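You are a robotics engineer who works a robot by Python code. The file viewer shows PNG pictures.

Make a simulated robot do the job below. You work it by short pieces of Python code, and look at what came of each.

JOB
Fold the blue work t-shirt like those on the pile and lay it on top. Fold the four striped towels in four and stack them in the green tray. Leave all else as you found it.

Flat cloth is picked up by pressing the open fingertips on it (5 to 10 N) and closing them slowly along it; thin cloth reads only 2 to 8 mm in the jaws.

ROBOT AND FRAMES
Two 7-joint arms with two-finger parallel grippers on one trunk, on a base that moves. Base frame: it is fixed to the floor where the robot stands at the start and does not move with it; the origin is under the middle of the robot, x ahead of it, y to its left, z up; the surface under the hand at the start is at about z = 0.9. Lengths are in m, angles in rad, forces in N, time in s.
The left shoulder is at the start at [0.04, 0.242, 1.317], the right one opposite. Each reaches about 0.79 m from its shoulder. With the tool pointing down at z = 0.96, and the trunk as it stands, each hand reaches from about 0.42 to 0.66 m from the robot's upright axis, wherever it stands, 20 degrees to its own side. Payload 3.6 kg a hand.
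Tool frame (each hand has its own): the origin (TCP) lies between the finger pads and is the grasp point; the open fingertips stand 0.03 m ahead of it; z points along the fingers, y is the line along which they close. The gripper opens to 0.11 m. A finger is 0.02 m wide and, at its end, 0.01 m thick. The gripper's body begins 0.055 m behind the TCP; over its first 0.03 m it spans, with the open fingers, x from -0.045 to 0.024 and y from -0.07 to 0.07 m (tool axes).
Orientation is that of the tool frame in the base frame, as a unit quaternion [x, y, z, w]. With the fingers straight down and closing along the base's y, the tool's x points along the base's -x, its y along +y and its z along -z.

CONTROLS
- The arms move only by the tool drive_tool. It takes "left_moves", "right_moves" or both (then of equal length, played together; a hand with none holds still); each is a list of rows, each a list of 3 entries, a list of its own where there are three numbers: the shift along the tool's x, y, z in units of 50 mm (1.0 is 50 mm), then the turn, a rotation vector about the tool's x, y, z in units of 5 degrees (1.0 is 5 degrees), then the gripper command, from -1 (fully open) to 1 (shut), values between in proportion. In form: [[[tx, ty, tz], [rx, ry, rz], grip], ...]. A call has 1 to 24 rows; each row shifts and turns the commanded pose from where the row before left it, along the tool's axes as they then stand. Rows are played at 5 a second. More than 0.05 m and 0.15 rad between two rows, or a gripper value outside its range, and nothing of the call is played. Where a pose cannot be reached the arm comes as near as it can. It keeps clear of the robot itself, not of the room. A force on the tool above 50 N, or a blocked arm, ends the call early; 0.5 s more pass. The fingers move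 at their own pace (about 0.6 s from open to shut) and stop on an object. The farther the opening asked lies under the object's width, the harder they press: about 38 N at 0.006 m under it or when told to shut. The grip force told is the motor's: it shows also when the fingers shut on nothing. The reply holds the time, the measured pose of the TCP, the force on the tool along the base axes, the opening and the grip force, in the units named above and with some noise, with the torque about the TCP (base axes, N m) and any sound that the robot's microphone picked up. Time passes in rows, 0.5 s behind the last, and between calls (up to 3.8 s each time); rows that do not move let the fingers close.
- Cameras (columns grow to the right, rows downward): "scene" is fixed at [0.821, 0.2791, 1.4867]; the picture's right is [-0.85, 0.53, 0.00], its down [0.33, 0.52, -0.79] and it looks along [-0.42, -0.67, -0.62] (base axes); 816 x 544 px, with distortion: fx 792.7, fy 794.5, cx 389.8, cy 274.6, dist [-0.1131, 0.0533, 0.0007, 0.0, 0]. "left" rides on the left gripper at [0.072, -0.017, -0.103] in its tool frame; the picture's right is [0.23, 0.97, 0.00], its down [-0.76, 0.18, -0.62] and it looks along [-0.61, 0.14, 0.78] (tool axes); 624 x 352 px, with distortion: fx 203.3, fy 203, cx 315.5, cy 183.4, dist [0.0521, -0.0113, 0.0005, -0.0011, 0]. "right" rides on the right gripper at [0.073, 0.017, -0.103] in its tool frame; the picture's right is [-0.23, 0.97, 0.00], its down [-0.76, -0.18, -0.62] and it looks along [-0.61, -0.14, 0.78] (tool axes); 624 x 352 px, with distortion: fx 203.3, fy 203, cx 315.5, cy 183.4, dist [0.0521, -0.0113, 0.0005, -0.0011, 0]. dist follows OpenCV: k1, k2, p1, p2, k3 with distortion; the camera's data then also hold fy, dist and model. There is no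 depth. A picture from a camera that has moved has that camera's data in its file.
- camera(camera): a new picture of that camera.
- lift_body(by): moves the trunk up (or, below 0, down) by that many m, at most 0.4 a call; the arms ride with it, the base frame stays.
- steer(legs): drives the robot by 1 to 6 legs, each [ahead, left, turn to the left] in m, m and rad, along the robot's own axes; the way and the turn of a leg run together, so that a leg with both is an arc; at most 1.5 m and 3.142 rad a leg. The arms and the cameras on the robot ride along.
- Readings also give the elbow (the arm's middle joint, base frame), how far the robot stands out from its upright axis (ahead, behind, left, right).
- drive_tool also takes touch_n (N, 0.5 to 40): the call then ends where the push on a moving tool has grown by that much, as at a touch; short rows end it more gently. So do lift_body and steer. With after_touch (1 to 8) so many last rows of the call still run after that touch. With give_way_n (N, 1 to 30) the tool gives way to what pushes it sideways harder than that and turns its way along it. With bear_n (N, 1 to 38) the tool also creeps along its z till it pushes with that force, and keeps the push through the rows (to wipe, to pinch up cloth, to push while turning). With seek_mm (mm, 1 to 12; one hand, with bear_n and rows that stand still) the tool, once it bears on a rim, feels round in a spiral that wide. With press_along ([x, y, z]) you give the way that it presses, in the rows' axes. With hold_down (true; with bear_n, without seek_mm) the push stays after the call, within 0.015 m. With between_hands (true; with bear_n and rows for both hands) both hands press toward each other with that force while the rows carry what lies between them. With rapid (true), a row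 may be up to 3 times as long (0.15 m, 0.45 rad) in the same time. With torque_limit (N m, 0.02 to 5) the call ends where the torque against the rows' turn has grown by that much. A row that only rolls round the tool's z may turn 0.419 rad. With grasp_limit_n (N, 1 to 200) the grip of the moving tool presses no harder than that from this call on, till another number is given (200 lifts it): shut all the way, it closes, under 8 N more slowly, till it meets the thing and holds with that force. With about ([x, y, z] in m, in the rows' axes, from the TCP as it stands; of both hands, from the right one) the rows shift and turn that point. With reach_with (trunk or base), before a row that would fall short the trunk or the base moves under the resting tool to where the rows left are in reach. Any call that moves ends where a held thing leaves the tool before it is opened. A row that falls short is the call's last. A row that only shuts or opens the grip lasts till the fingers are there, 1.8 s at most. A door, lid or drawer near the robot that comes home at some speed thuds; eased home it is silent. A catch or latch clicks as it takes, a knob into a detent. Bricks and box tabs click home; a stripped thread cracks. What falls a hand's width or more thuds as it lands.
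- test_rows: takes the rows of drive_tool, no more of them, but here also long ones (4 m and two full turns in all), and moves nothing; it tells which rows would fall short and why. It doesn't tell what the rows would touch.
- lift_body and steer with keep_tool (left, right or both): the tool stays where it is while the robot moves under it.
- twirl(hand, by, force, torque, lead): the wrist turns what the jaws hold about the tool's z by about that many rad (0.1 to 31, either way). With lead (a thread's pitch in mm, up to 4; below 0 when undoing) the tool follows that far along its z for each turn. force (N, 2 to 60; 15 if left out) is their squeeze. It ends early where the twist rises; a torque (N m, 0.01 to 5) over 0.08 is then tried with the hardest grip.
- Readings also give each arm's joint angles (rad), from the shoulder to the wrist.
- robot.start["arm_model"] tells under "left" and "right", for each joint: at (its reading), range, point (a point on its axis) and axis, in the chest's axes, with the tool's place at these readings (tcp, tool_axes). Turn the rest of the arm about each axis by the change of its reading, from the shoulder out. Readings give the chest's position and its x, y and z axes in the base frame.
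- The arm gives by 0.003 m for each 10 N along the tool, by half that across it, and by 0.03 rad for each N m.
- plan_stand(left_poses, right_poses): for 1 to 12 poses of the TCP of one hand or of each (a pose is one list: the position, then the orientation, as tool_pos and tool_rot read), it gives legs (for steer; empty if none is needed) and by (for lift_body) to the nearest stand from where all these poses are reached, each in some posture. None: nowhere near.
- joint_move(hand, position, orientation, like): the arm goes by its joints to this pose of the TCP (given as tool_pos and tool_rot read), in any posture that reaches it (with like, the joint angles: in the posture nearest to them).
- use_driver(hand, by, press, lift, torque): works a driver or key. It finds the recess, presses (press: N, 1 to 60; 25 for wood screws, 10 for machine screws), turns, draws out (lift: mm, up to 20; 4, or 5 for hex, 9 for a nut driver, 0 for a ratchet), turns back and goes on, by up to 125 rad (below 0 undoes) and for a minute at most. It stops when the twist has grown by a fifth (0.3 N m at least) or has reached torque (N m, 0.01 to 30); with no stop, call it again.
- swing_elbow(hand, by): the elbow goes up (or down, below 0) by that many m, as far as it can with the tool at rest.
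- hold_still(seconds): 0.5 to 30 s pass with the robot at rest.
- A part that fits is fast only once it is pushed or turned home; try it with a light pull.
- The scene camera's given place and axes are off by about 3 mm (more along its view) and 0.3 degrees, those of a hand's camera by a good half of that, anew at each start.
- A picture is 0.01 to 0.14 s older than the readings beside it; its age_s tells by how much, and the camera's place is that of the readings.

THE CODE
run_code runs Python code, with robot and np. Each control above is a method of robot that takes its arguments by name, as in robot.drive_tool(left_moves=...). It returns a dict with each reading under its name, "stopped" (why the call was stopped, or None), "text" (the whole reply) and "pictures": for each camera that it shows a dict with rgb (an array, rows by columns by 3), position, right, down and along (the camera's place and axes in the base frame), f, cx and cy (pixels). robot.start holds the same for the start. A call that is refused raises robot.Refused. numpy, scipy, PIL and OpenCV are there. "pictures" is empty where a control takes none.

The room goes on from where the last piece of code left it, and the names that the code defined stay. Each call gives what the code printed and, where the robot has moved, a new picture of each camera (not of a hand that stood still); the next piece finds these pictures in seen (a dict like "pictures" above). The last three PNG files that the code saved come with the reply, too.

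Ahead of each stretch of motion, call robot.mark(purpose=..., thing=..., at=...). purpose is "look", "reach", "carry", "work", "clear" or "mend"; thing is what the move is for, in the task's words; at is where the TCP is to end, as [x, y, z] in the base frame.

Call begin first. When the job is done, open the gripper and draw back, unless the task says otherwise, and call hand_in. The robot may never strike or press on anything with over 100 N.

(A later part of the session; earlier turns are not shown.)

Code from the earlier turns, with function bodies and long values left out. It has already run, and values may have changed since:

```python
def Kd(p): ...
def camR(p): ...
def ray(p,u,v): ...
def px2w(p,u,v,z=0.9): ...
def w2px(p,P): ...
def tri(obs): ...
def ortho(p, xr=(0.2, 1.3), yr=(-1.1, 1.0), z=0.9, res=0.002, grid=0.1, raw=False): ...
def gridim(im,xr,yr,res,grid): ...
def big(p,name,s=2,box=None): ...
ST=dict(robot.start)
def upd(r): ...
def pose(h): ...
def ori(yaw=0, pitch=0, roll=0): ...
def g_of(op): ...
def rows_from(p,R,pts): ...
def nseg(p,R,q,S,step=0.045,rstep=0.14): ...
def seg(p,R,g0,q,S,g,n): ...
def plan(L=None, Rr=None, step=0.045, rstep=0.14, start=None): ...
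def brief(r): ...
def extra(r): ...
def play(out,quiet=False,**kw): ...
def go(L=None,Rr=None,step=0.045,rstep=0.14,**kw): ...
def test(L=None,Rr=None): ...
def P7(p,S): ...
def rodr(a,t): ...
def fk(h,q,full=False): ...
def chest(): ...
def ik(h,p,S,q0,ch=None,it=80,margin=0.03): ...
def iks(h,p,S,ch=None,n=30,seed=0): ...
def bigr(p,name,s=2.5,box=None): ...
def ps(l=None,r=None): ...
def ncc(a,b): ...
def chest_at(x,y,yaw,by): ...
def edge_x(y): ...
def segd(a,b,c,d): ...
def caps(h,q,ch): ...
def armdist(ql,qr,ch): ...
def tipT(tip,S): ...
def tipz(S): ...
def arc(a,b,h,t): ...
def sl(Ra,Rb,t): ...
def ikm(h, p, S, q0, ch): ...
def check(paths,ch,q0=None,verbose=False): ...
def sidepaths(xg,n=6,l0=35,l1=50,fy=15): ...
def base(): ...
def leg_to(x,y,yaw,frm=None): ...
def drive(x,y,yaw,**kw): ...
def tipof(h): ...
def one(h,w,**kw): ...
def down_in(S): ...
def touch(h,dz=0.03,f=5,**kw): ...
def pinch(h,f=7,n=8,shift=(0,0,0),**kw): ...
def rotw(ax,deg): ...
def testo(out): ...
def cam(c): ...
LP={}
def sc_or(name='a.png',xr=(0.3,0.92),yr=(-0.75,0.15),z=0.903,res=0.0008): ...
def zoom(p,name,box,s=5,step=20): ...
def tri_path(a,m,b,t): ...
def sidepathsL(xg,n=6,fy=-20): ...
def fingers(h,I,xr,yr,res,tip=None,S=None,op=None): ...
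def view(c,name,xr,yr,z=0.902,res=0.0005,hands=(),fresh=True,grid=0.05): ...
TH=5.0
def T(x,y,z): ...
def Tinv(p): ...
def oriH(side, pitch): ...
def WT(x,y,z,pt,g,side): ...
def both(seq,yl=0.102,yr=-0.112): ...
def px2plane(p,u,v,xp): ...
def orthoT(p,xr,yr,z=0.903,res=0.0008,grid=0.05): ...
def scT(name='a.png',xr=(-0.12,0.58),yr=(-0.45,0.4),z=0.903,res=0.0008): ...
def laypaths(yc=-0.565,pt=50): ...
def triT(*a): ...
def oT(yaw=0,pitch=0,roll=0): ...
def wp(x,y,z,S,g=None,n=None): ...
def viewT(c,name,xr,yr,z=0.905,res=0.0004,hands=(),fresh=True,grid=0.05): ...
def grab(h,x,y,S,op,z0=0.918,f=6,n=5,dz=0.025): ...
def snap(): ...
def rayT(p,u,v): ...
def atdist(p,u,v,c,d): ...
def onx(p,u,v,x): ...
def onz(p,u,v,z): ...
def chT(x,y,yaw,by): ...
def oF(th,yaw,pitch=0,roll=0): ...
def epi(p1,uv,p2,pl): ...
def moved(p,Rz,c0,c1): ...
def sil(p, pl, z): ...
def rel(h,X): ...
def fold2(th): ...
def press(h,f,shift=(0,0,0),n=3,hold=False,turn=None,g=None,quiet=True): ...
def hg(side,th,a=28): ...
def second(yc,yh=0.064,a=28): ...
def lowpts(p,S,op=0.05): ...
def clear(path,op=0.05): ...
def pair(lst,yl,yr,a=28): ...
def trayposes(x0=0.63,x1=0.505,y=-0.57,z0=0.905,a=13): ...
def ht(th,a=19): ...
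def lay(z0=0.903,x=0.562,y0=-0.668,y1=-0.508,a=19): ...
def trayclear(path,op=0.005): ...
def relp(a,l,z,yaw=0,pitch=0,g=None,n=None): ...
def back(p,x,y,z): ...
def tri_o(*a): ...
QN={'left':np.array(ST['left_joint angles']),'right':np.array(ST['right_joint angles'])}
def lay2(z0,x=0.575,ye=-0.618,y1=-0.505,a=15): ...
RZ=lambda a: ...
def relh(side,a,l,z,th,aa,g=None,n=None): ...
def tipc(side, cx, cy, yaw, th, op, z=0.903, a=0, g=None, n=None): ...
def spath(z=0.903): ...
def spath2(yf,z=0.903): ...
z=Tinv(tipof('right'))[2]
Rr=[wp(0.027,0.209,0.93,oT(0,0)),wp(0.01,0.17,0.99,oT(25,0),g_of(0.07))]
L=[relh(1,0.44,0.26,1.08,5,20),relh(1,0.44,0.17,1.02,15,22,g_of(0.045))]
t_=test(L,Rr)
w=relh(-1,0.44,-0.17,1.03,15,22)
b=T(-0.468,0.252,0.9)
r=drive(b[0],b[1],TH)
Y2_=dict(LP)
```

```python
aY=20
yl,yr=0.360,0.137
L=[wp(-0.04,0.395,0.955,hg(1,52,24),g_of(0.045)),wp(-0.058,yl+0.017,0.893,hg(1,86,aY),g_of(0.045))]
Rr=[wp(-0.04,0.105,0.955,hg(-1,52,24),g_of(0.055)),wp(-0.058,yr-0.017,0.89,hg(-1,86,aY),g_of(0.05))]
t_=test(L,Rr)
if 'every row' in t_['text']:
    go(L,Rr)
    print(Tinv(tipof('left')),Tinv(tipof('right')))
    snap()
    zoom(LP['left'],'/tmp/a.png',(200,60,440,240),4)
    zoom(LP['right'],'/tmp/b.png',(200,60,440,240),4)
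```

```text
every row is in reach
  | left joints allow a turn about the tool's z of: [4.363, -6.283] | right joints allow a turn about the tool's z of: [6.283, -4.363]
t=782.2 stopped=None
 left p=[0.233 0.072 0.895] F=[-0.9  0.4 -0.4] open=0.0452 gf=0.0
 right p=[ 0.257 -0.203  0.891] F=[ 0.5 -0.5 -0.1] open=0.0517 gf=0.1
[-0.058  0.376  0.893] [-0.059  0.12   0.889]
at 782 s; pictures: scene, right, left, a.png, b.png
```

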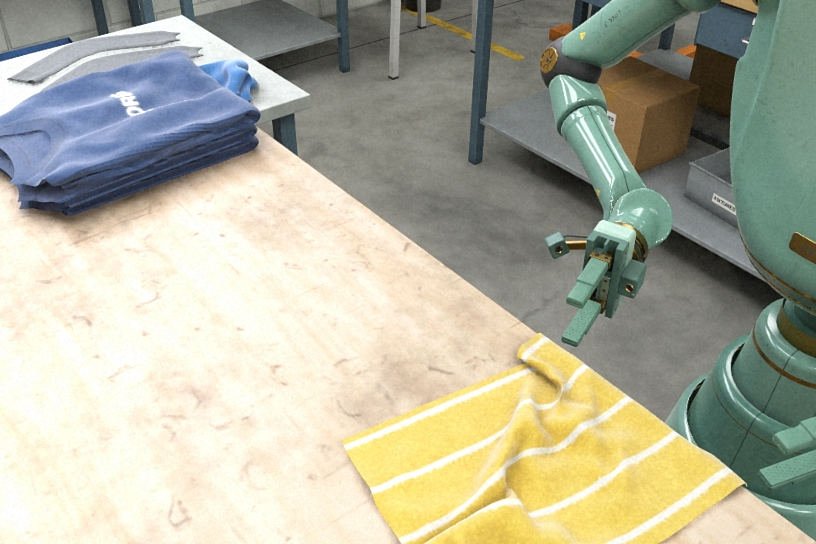

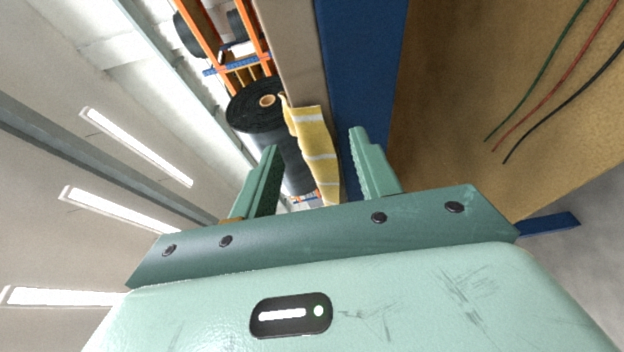

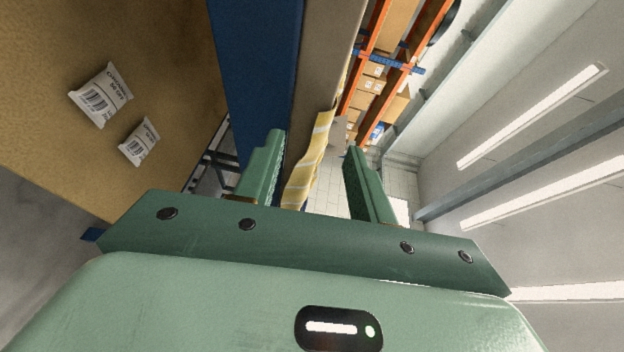

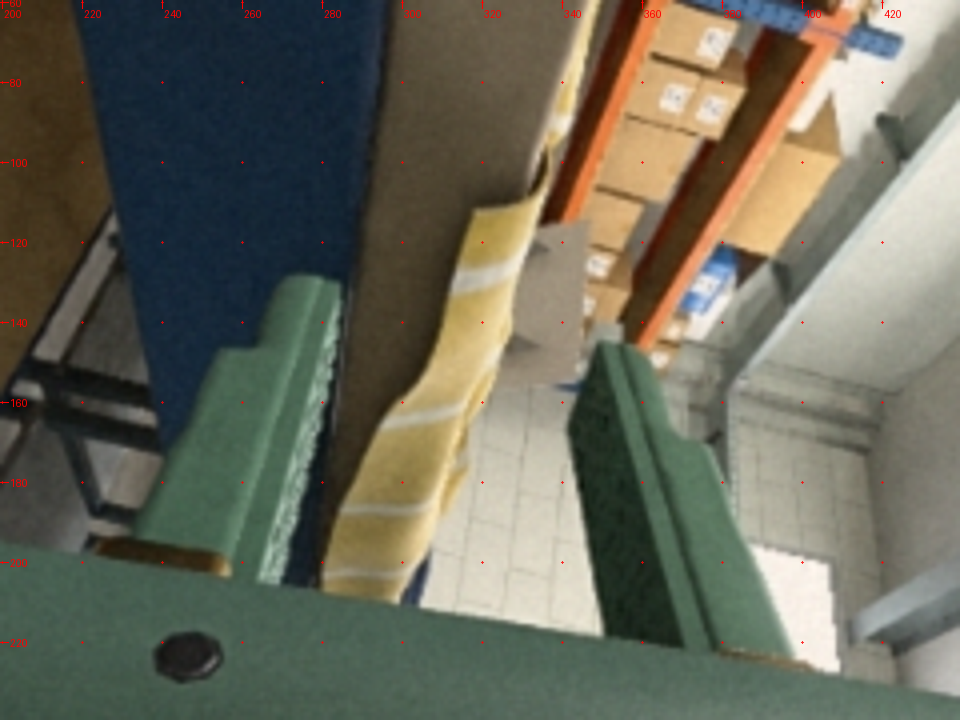

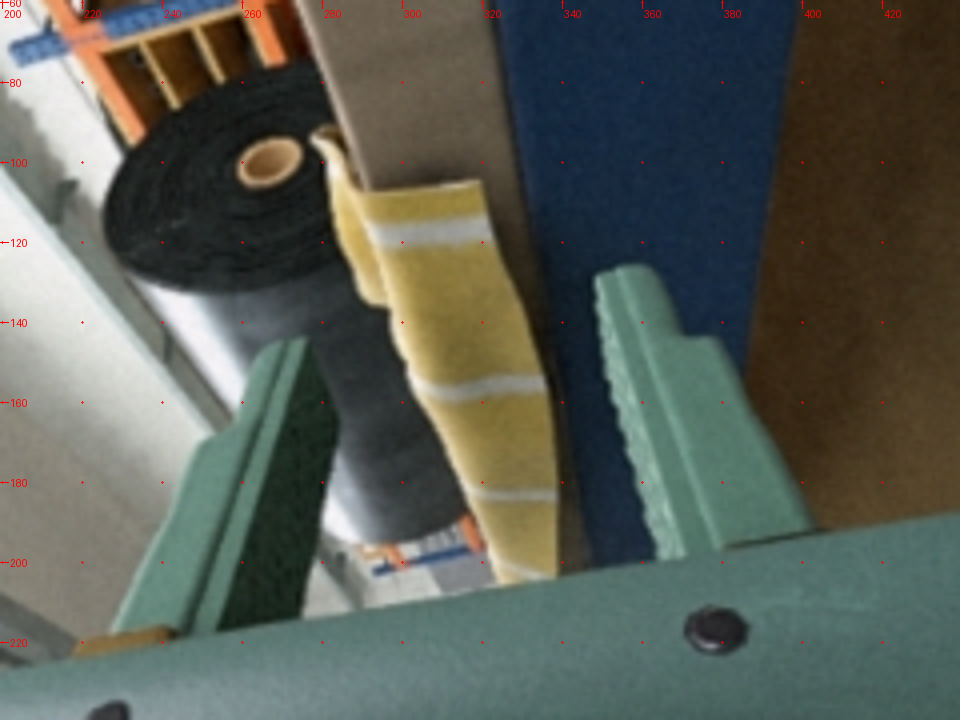

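```python
zoom(Y2_['right'],'/tmp/a.png',(300,40,370,130),9,10);zoom(Y2_['left'],'/tmp/b.png',(265,60,335,150),9,10)
print('F');triT((LP['right'],319.5,104.5),(Y2_['right'],335,63))
print('G');triT((LP['left'],317.5,111.5),(Y2_['left'],291.5,83.5))
# table top edge: intersect the planes seen from the two poses of each hand
def edge_pt(p1,a,b,p2,c):
    o,r1=rayT(p1,*a);_,r2=rayT(p1,*b);n=np.cross(r1,r2);o2,r3=rayT(p2,*c);return o2+r3*((o-o2)@n)/(r3@n)
print(edge_pt(LP['right'],(273.5,60),(291,106),Y2_['right'],(320,55)))
print(edge_pt(LP['left'],(343.5,60),(331.5,106),Y2_['left'],(304.5,75)))
```

```text
F
[-0.017  0.116  0.878] [0.1 0.1]
G
[-0.018  0.377  0.888] [1.4 1. ]
[-0.007  0.091  0.902]
[-0.007  0.394  0.898]
at 782 s; pictures: a.png, b.png
```

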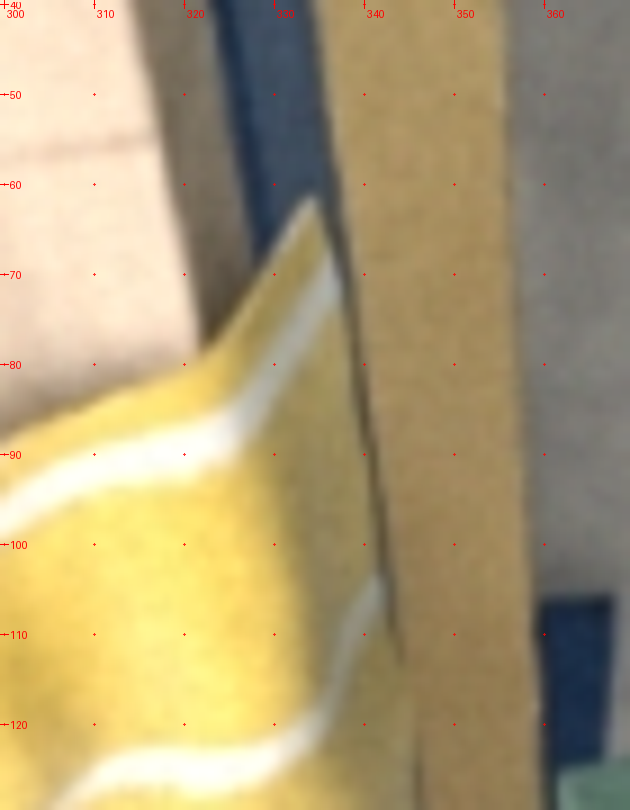

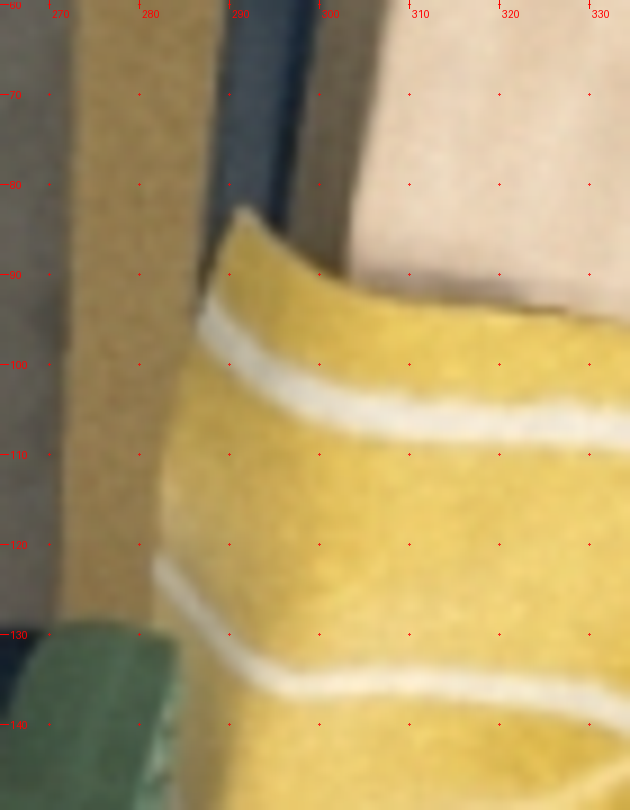

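```python
yl,yr=0.362,0.132
ol,orr=0.045,0.0517
HL,HR=hg(1,86,aY),hg(-1,86,aY)
L=[wp(-0.032,yl+0.007,0.897,HL,None,2),wp(-0.0125,yl,0.897,HL,None,3),wp(-0.0125,yl,0.909,HL,None,2),wp(-0.017,yl,0.9195,HL,None,2),wp(-0.0125,yl,0.9205,HL,None,2)]
Rr=[wp(-0.032,yr-0.007,0.892,HR,None,2),wp(-0.0122,yr,0.892,HR,None,3),wp(-0.0125,yr,0.904,HR,None,2),wp(-0.022,yr,0.921,HR,None,2),wp(-0.0125,yr,0.9235,HR,None,2)]
robot.mark(purpose='reach',thing='yellow striped towel',at=list(L[-1][0]))
go(L,Rr)
print(Tinv(tipof('left')),Tinv(tipof('right')))
snap()
zoom(LP['left'],'/tmp/a.png',(220,70,420,220),4)
zoom(LP['right'],'/tmp/b.png',(220,70,420,220),4)
zoom(LP['scene'],'/tmp/c.png',(480,280,816,544),3)
```

```text
| left joints allow a turn about the tool's z of: [4.363, -5.411] | right joints allow a turn about the tool's z of: [5.411, -4.363]
t=784.7 stopped=None
 left p=[0.28  0.063 0.923] F=[-0.8  0.1 -0.7] open=0.0452 gf=0.2
 right p=[ 0.303 -0.188  0.926] F=[ 0.5 -0.5 -0.1] open=0.0517 gf=0.1
[-0.012  0.363  0.921] [-0.012  0.131  0.925]
at 785 s; pictures: scene, right, left, a.png, b.png, c.png
```

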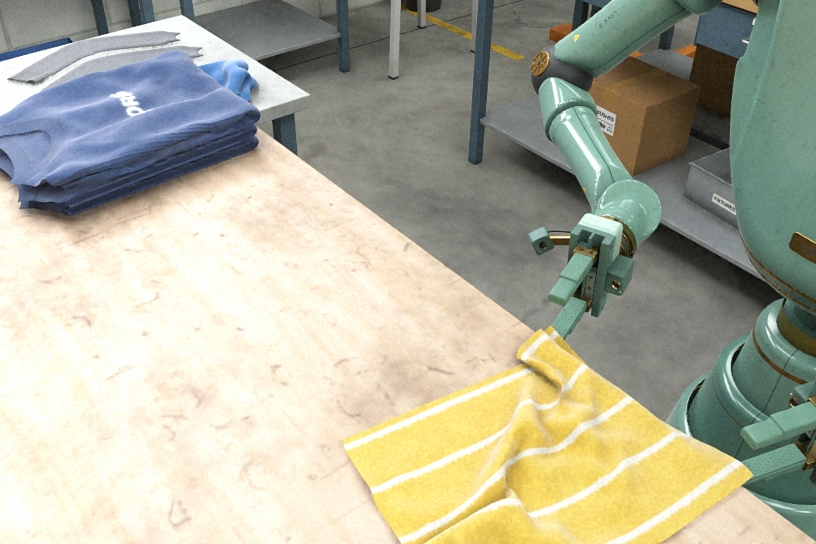

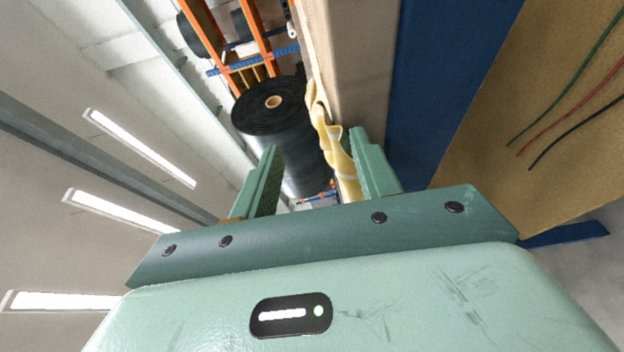

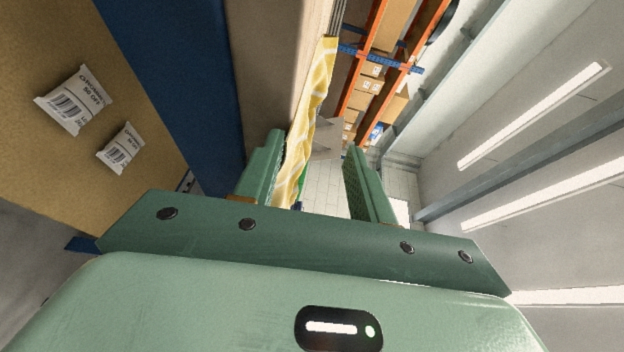

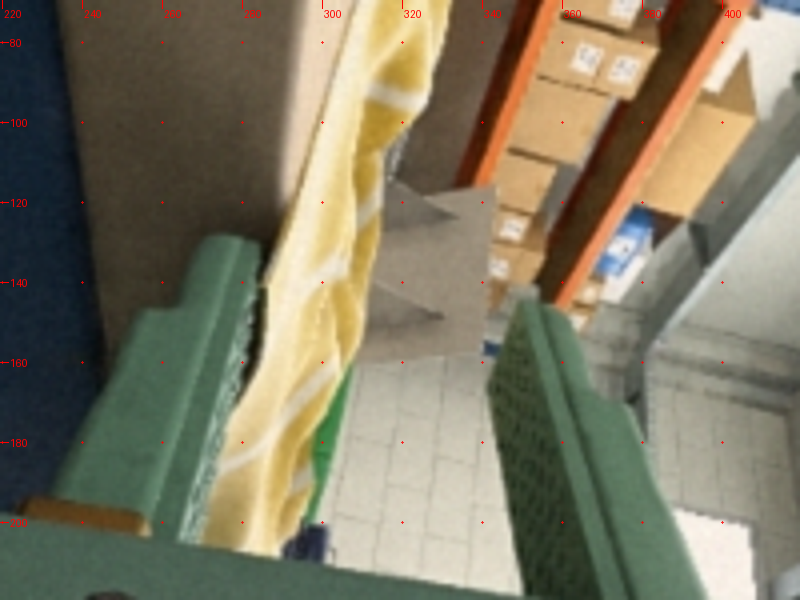

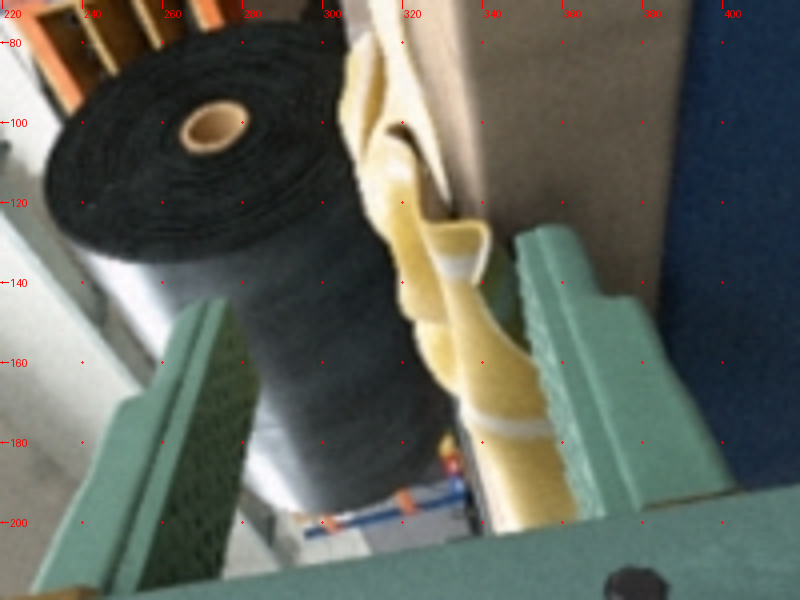

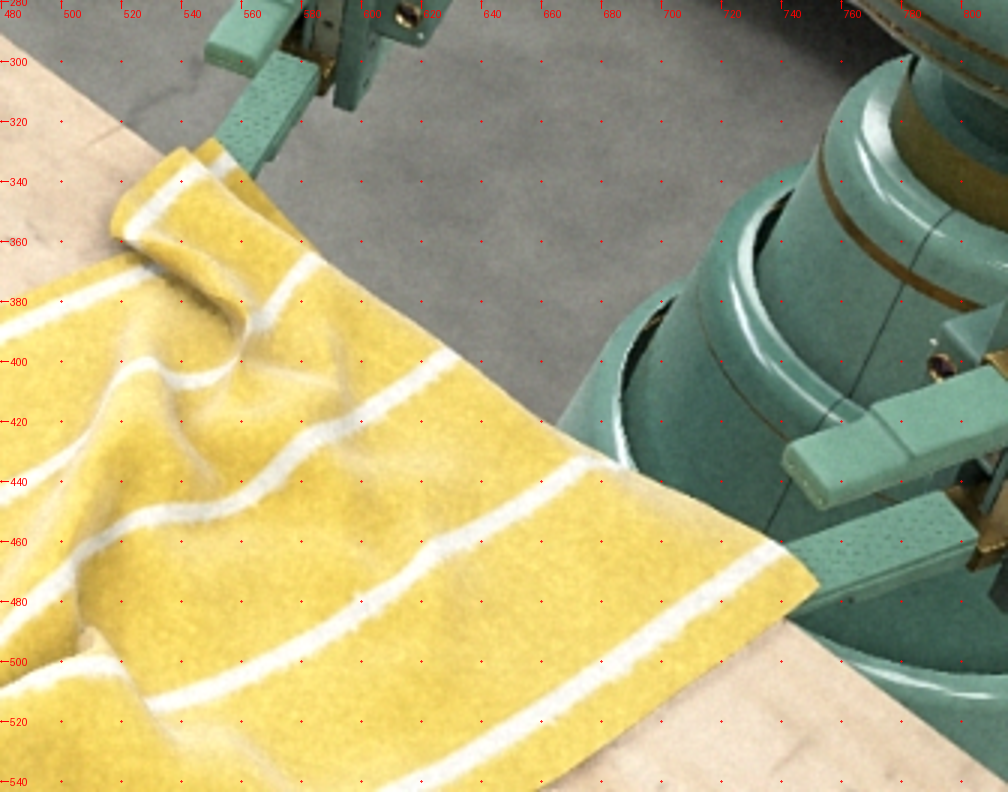

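```python
L=[wp(-0.0115,yl,0.903,HL,1.0,5),(None,None,1.0,2)]
Rr=[wp(-0.0115,yr,0.904,HR,1.0,5),(None,None,1.0,2)]
go(L,Rr)
print(Tinv(tipof('left')),Tinv(tipof('right')))
snap()
zoom(LP['left'],'/tmp/a.png',(220,70,420,220),4)
zoom(LP['right'],'/tmp/b.png',(220,70,420,220),4)
zoom(LP['scene'],'/tmp/c.png',(480,280,816,544),3)
```

```text
| left joints allow a turn about the tool's z of: [4.363, -5.585] | right joints allow a turn about the tool's z of: [5.585, -4.363]
t=786.2 stopped=None
 left p=[0.281 0.062 0.904] F=[-0.7  0.5 -0.4] open=0.0018 gf=38.1
 right p=[ 0.302 -0.187  0.906] F=[ 0.5 -0.4  0.9] open=0.0020 gf=11.5
[-0.012  0.362  0.902] [-0.012  0.132  0.904]
at 786 s; pictures: scene, right, left, a.png, b.png, c.png
```

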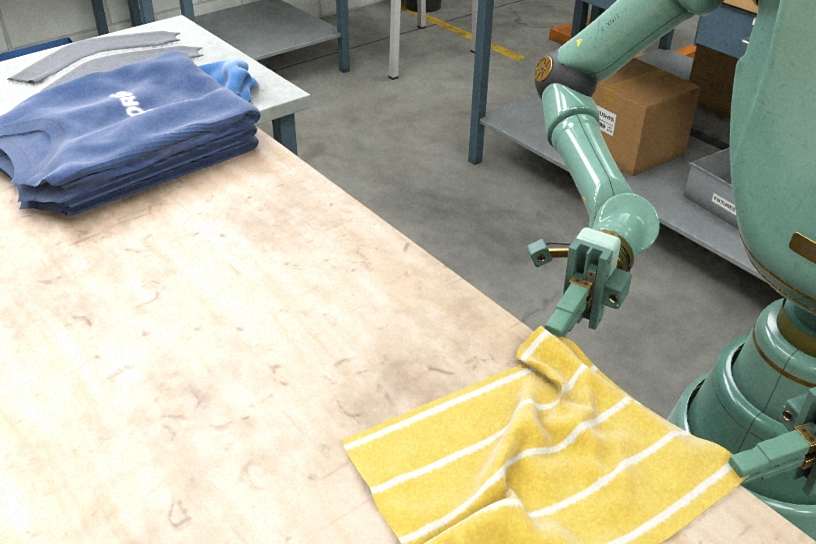

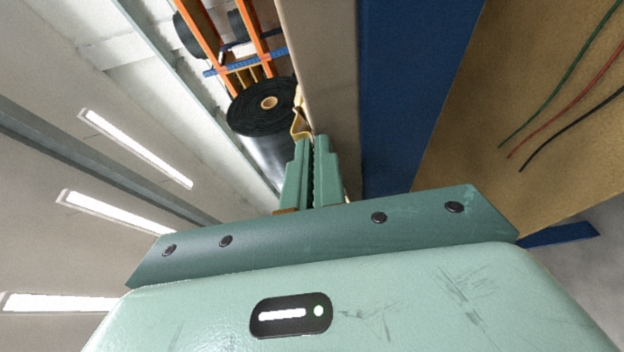

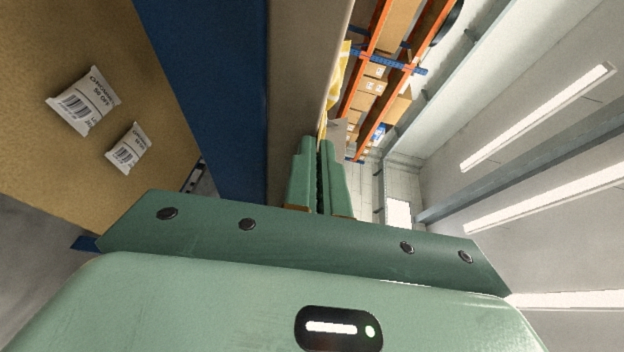

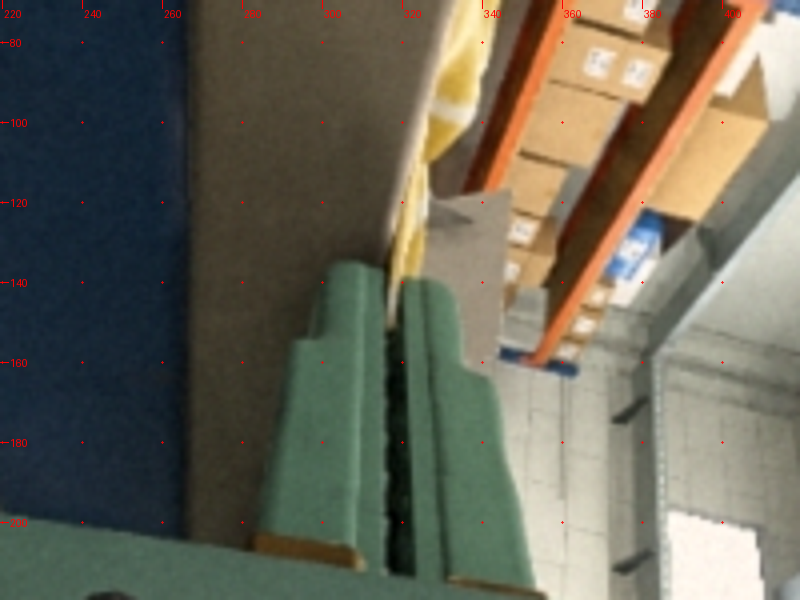

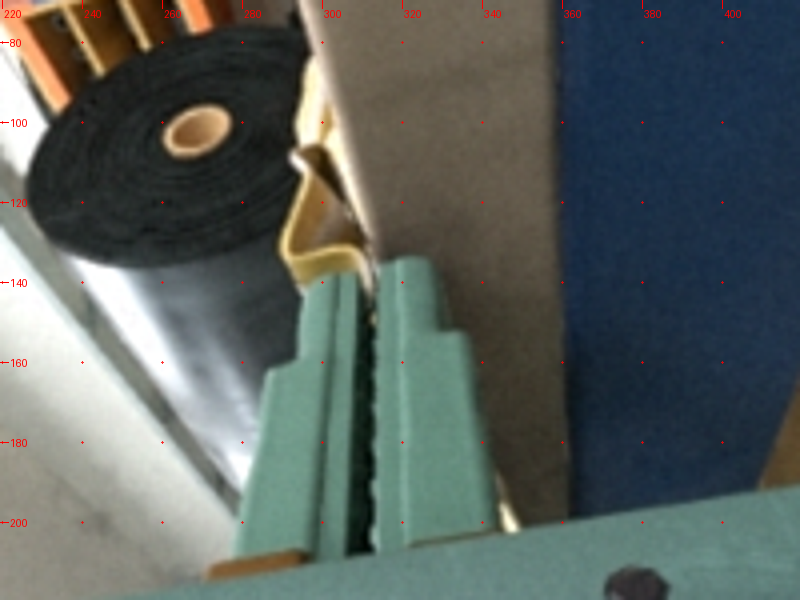

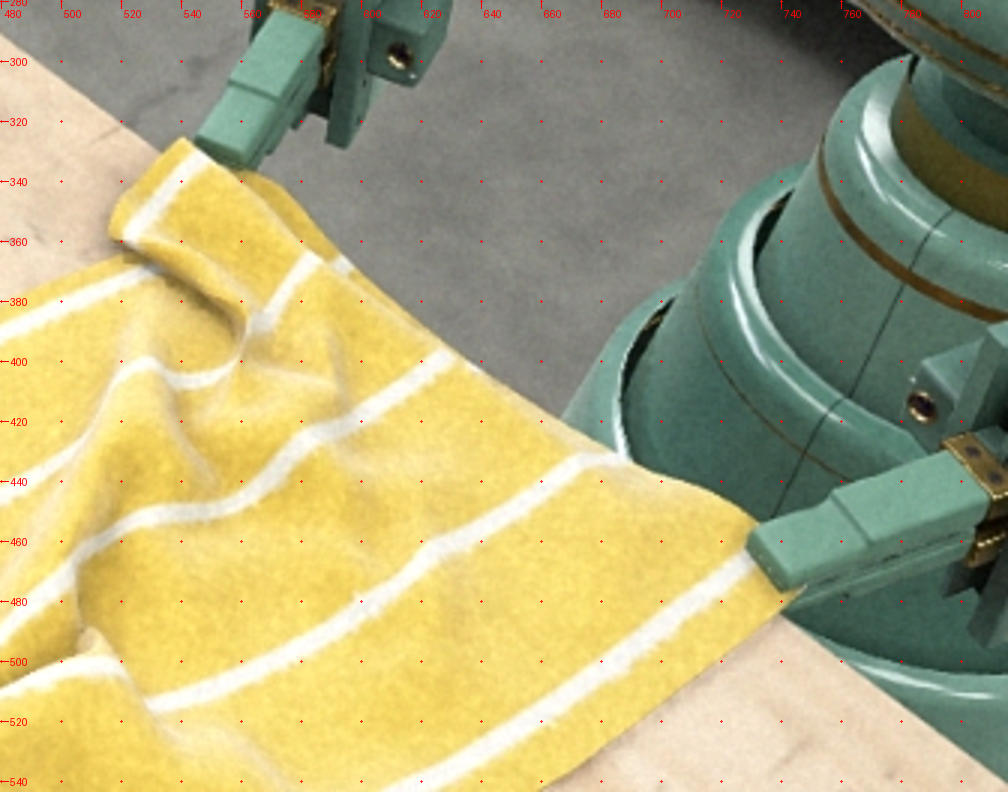

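```python
L,Rr=pair([(-0.014,0,0.93,74,None,2),(-0.005,0,1.02,40),(-0.005,0,1.15,18),(-0.015,0,1.278,8)],yl,yr,aY)
t_=test(L,Rr)
if 'every row' in t_['text']:
    robot.mark(purpose='carry',thing='yellow striped towel',at=list(tipT(T(0.10,0.075,1.275),hg(1,8,aY))))
    go(L,Rr,step=0.04)
    snap()
    zoom(LP['left'],'/tmp/a.png',(230,0,400,220),4)
    zoom(LP['right'],'/tmp/b.png',(230,0,400,220),4)
```

```text
every row is in reach
  | left joints allow a turn about the tool's z of: [3.84, -3.142] | right joints allow a turn about the tool's z of: [3.142, -3.665]
t=789.8 stopped=None
 left p=[0.303 0.064 1.306] F=[-0.1  0.2 -0.8] open=0.0018 gf=38.2
 right p=[ 0.325 -0.185  1.305] F=[0.3 0.2 0.5] open=0.0020 gf=10.9
at 792 s; pictures: scene, right, left, a.png, b.png
```

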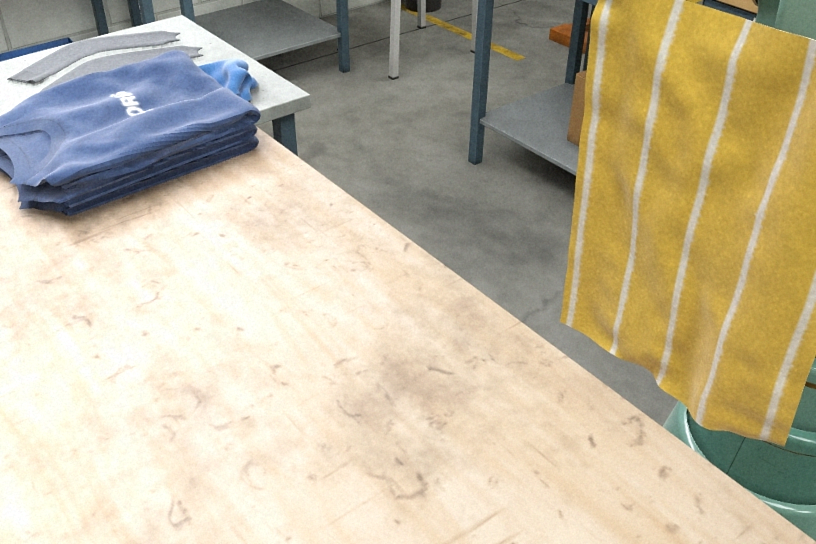

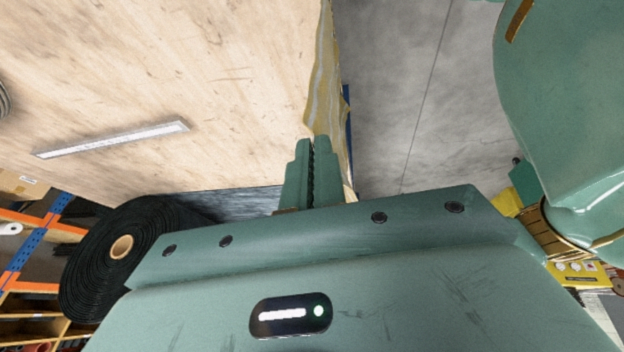

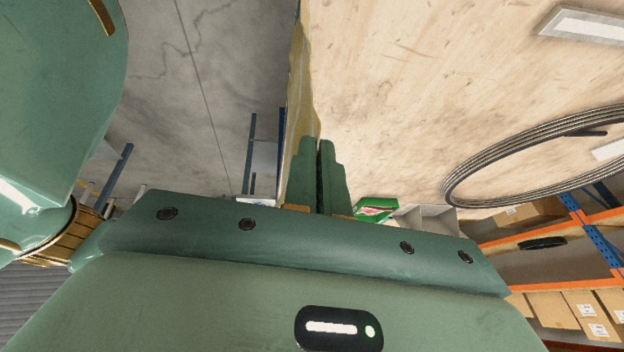

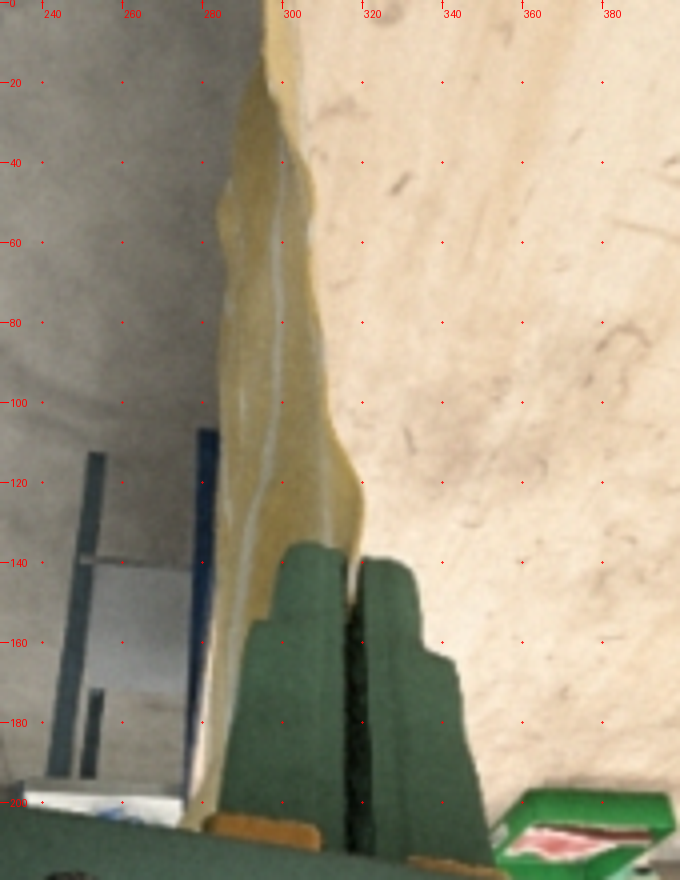

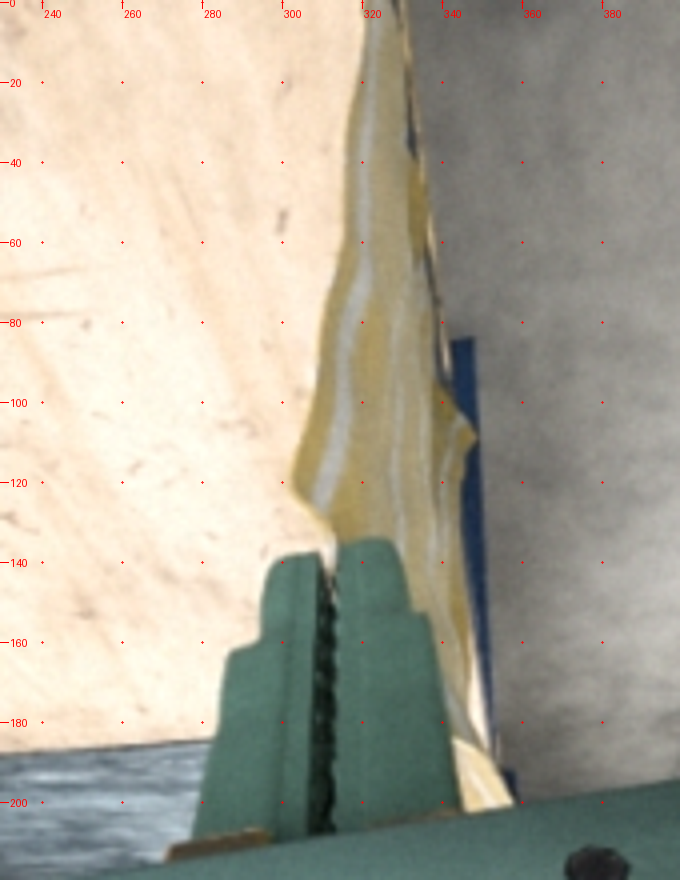

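```python
b=T(-0.345,-0.04,0.9);r=drive(b[0],b[1],TH)
print(Tinv(np.r_[base()[:2],0]),Tinv(tipof('right')),Tinv(tipof('left')))
snap()
zoom(LP['scene'],'/tmp/a.png',(280,0,520,360),3)
```

```text
t=795.5 stopped=None
 left p=[ 0.447 -0.213  1.306] F=[-0.3 -0.1 -0.7] open=0.0018 gf=38.2
 right p=[ 0.47  -0.462  1.305] F=[0.2 0.2 0.4] open=0.0020 gf=11.2
 base [ 0.009 -0.373] 4.8
[-0.348 -0.038  0.   ] [ 0.107 -0.157  1.277] [0.105 0.073 1.278]
at 797 s; pictures: scene, right, left, a.png
```

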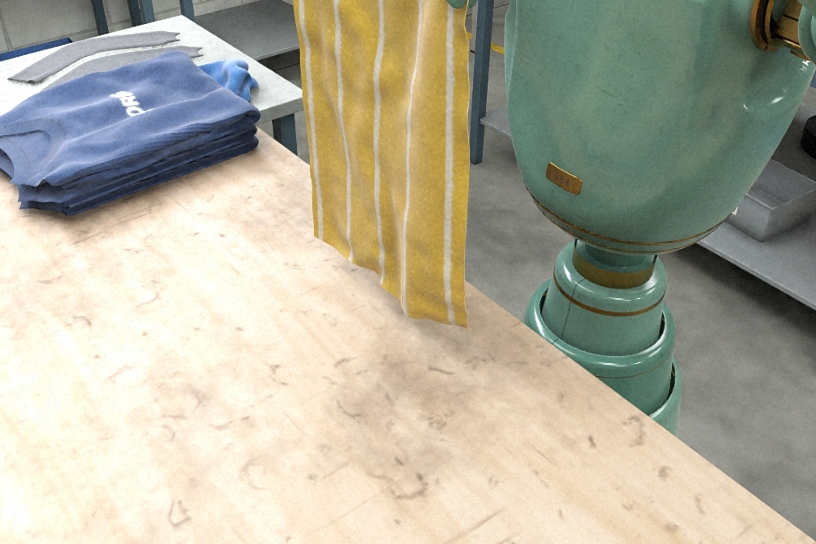

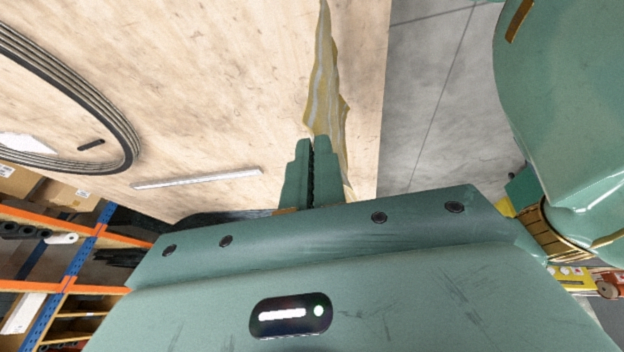

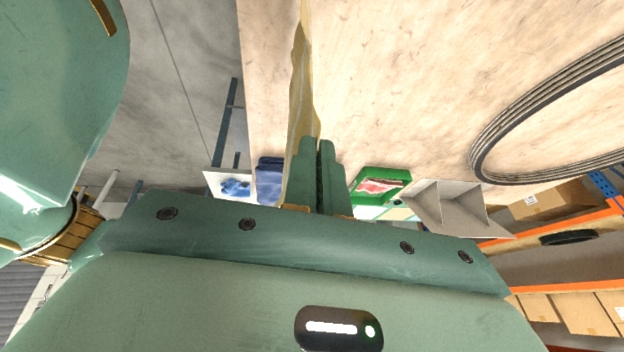

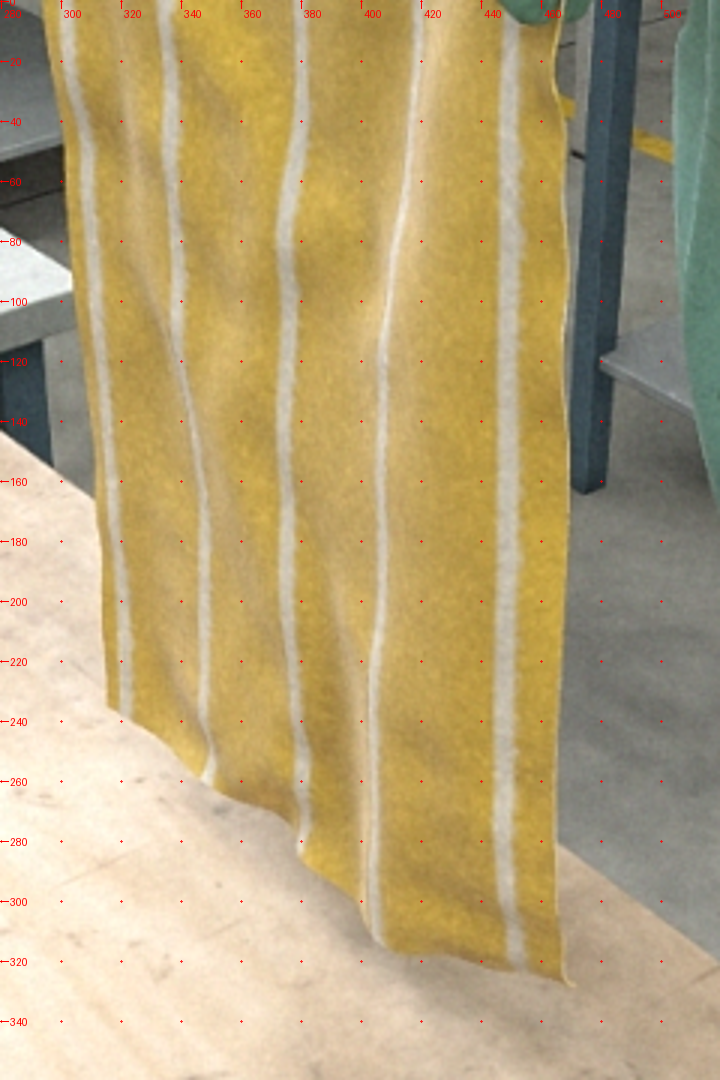

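```python
yl,yr=-0.042+0.1165,-0.042-0.1165
L,Rr=pair([(0.098,0,1.262,8,None,3),(0.112,0,1.248,7,None,1),(0.15,0,1.222,6,None,2),(0.225,0,1.158,5,None,4),(0.29,0,1.094,5,None,4)],yl,yr,16)
t_=test(L,Rr)
robot.mark(purpose='work',thing='yellow striped towel',at=list(tipT(T(0.13,yl,0.915),hg(1,27,18))))
if 'every row' in t_['text']:
    go(L,Rr)
    snap()
    scT('/tmp/c.png',(0.0,0.38),(-0.25,0.15),0.903,0.0005)
    viewT('left','/tmp/a.png',(0.04,0.36),(-0.2,0.14),0.903,0.0005,fresh=False)
    viewT('right','/tmp/b.png',(0.04,0.36),(-0.2,0.14),0.903,0.0005,fresh=False)
```

```text
every row is in reach
  | left joints allow a turn about the tool's z of: [2.793, -3.491] | right joints allow a turn about the tool's z of: [3.491, -2.793]
t=800.7 stopped=None
 left p=[ 0.632 -0.196  1.123] F=[-0.3  0.  -0.2] open=0.0018 gf=38.6
 right p=[ 0.654 -0.445  1.123] F=[0.  0.2 0.4] open=0.0020 gf=11.1
at 801 s; pictures: scene, right, left, c.png, a.png, b.png
```

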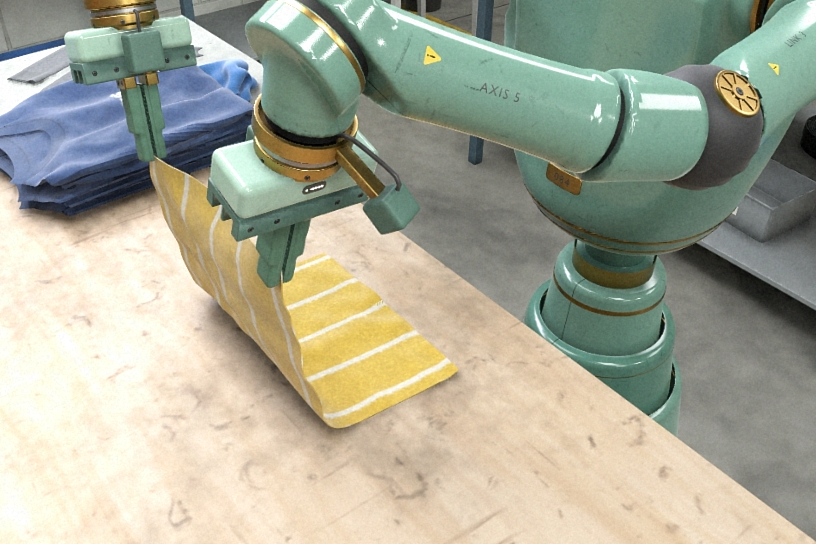

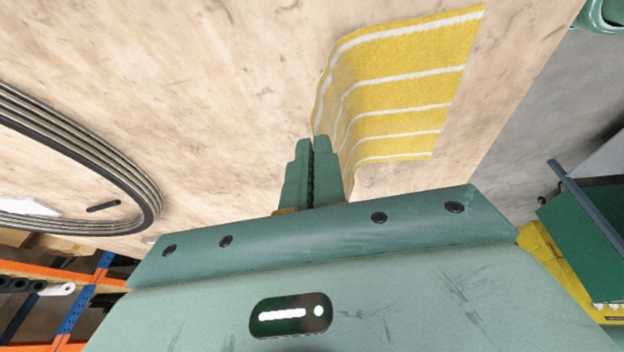

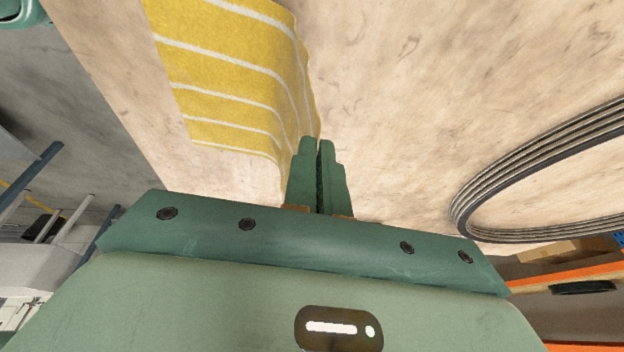

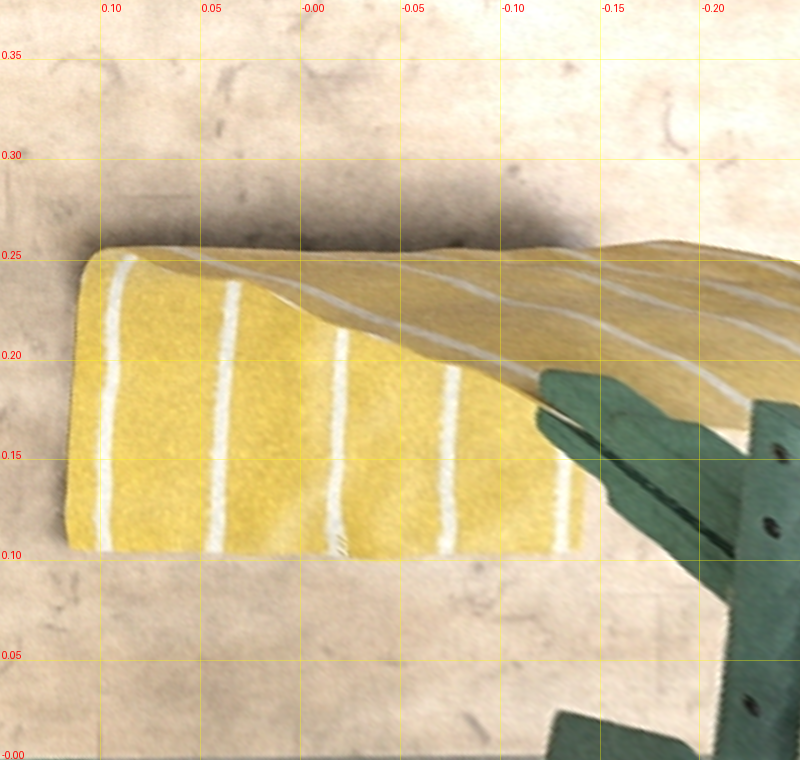

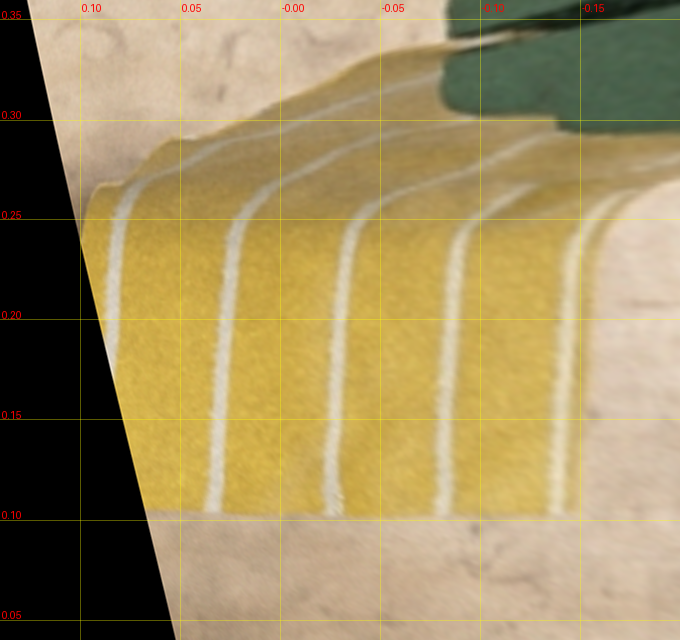

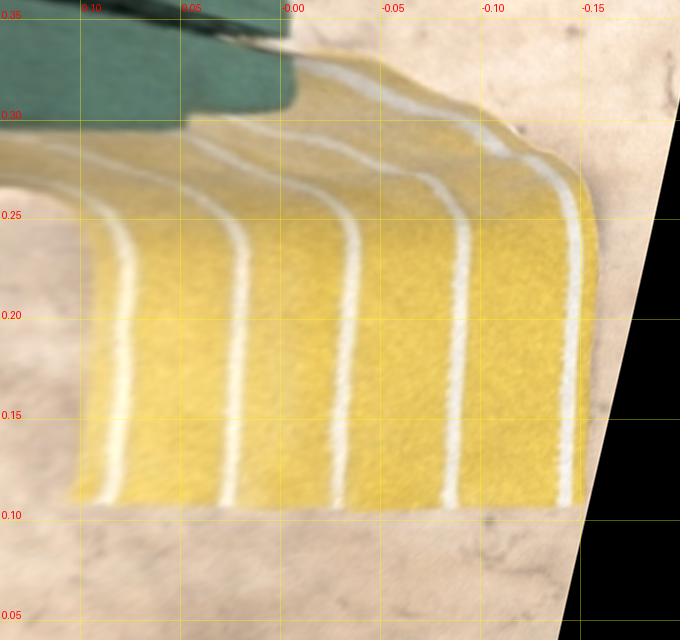

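```python
import inspect
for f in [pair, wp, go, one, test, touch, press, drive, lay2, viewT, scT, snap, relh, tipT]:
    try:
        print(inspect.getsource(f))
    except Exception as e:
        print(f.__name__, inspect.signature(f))
print(tipT('left'), tipT('right'))
scT('s1.png',(-0.1,0.5),(-0.3,0.3),0.9,0.001)
```

```text
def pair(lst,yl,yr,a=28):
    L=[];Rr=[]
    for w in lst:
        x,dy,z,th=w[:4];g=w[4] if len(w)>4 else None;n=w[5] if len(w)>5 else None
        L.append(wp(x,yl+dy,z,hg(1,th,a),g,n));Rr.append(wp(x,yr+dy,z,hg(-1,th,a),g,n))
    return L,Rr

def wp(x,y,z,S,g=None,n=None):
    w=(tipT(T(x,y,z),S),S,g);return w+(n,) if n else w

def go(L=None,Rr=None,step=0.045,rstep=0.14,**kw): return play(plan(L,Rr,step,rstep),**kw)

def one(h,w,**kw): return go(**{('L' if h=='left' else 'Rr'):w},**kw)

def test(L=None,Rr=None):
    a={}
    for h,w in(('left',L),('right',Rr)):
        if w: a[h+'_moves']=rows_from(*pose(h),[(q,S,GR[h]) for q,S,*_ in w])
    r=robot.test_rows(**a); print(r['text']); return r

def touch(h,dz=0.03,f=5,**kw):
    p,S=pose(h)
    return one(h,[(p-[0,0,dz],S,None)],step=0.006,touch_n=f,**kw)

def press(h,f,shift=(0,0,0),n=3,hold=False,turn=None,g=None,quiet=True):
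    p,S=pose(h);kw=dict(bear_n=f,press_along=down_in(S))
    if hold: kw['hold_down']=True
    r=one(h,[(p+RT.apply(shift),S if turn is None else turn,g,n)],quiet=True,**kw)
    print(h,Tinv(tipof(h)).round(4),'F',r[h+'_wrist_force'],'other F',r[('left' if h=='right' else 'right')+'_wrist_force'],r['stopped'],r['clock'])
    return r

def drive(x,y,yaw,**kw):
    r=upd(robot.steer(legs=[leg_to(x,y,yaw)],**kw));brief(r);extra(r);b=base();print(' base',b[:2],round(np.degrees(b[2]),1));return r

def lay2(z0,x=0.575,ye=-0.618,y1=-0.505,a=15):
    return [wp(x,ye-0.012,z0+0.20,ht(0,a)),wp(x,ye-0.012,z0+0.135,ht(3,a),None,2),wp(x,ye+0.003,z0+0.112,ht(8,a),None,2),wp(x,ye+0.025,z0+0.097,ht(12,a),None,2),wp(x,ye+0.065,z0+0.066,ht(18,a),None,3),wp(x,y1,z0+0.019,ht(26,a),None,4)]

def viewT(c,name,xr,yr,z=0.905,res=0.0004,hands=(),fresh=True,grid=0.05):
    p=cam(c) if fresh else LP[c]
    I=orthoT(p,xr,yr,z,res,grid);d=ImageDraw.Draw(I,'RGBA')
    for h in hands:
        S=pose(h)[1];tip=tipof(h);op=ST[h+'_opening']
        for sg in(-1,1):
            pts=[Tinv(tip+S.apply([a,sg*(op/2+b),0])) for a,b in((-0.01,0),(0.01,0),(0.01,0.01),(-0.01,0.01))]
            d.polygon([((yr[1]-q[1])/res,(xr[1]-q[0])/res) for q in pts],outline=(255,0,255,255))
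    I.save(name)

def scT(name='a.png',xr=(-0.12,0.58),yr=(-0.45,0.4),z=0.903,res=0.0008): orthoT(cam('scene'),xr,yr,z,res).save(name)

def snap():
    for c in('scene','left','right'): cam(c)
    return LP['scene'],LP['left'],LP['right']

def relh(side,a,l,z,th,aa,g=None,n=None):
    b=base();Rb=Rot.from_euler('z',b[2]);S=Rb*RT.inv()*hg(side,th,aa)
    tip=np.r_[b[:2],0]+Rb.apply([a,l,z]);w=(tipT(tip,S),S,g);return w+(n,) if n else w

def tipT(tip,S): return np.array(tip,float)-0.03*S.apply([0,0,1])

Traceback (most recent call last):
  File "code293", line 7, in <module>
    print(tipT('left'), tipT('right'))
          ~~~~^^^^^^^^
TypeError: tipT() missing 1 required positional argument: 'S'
at 801 s; pictures: none, as the robot has not moved
```

```python
print(Tinv(tipof('left')), Tinv(tipof('right')))
s,l,r=snap()
from PIL import Image
Image.fromarray(s['rgb']).save('s0.png')
Image.fromarray(np.hstack([l['rgb'],r['rgb']])).save('h0.png')
scT('s1.png',(-0.1,0.5),(-0.3,0.3),0.903,0.0008)
print(ST['left_opening'],ST['right_opening'])
```

```text
[0.29  0.076 1.094] [ 0.29  -0.158  1.095]
0.0018 0.002
at 801 s; pictures: s0.png, h0.png, s1.png
```

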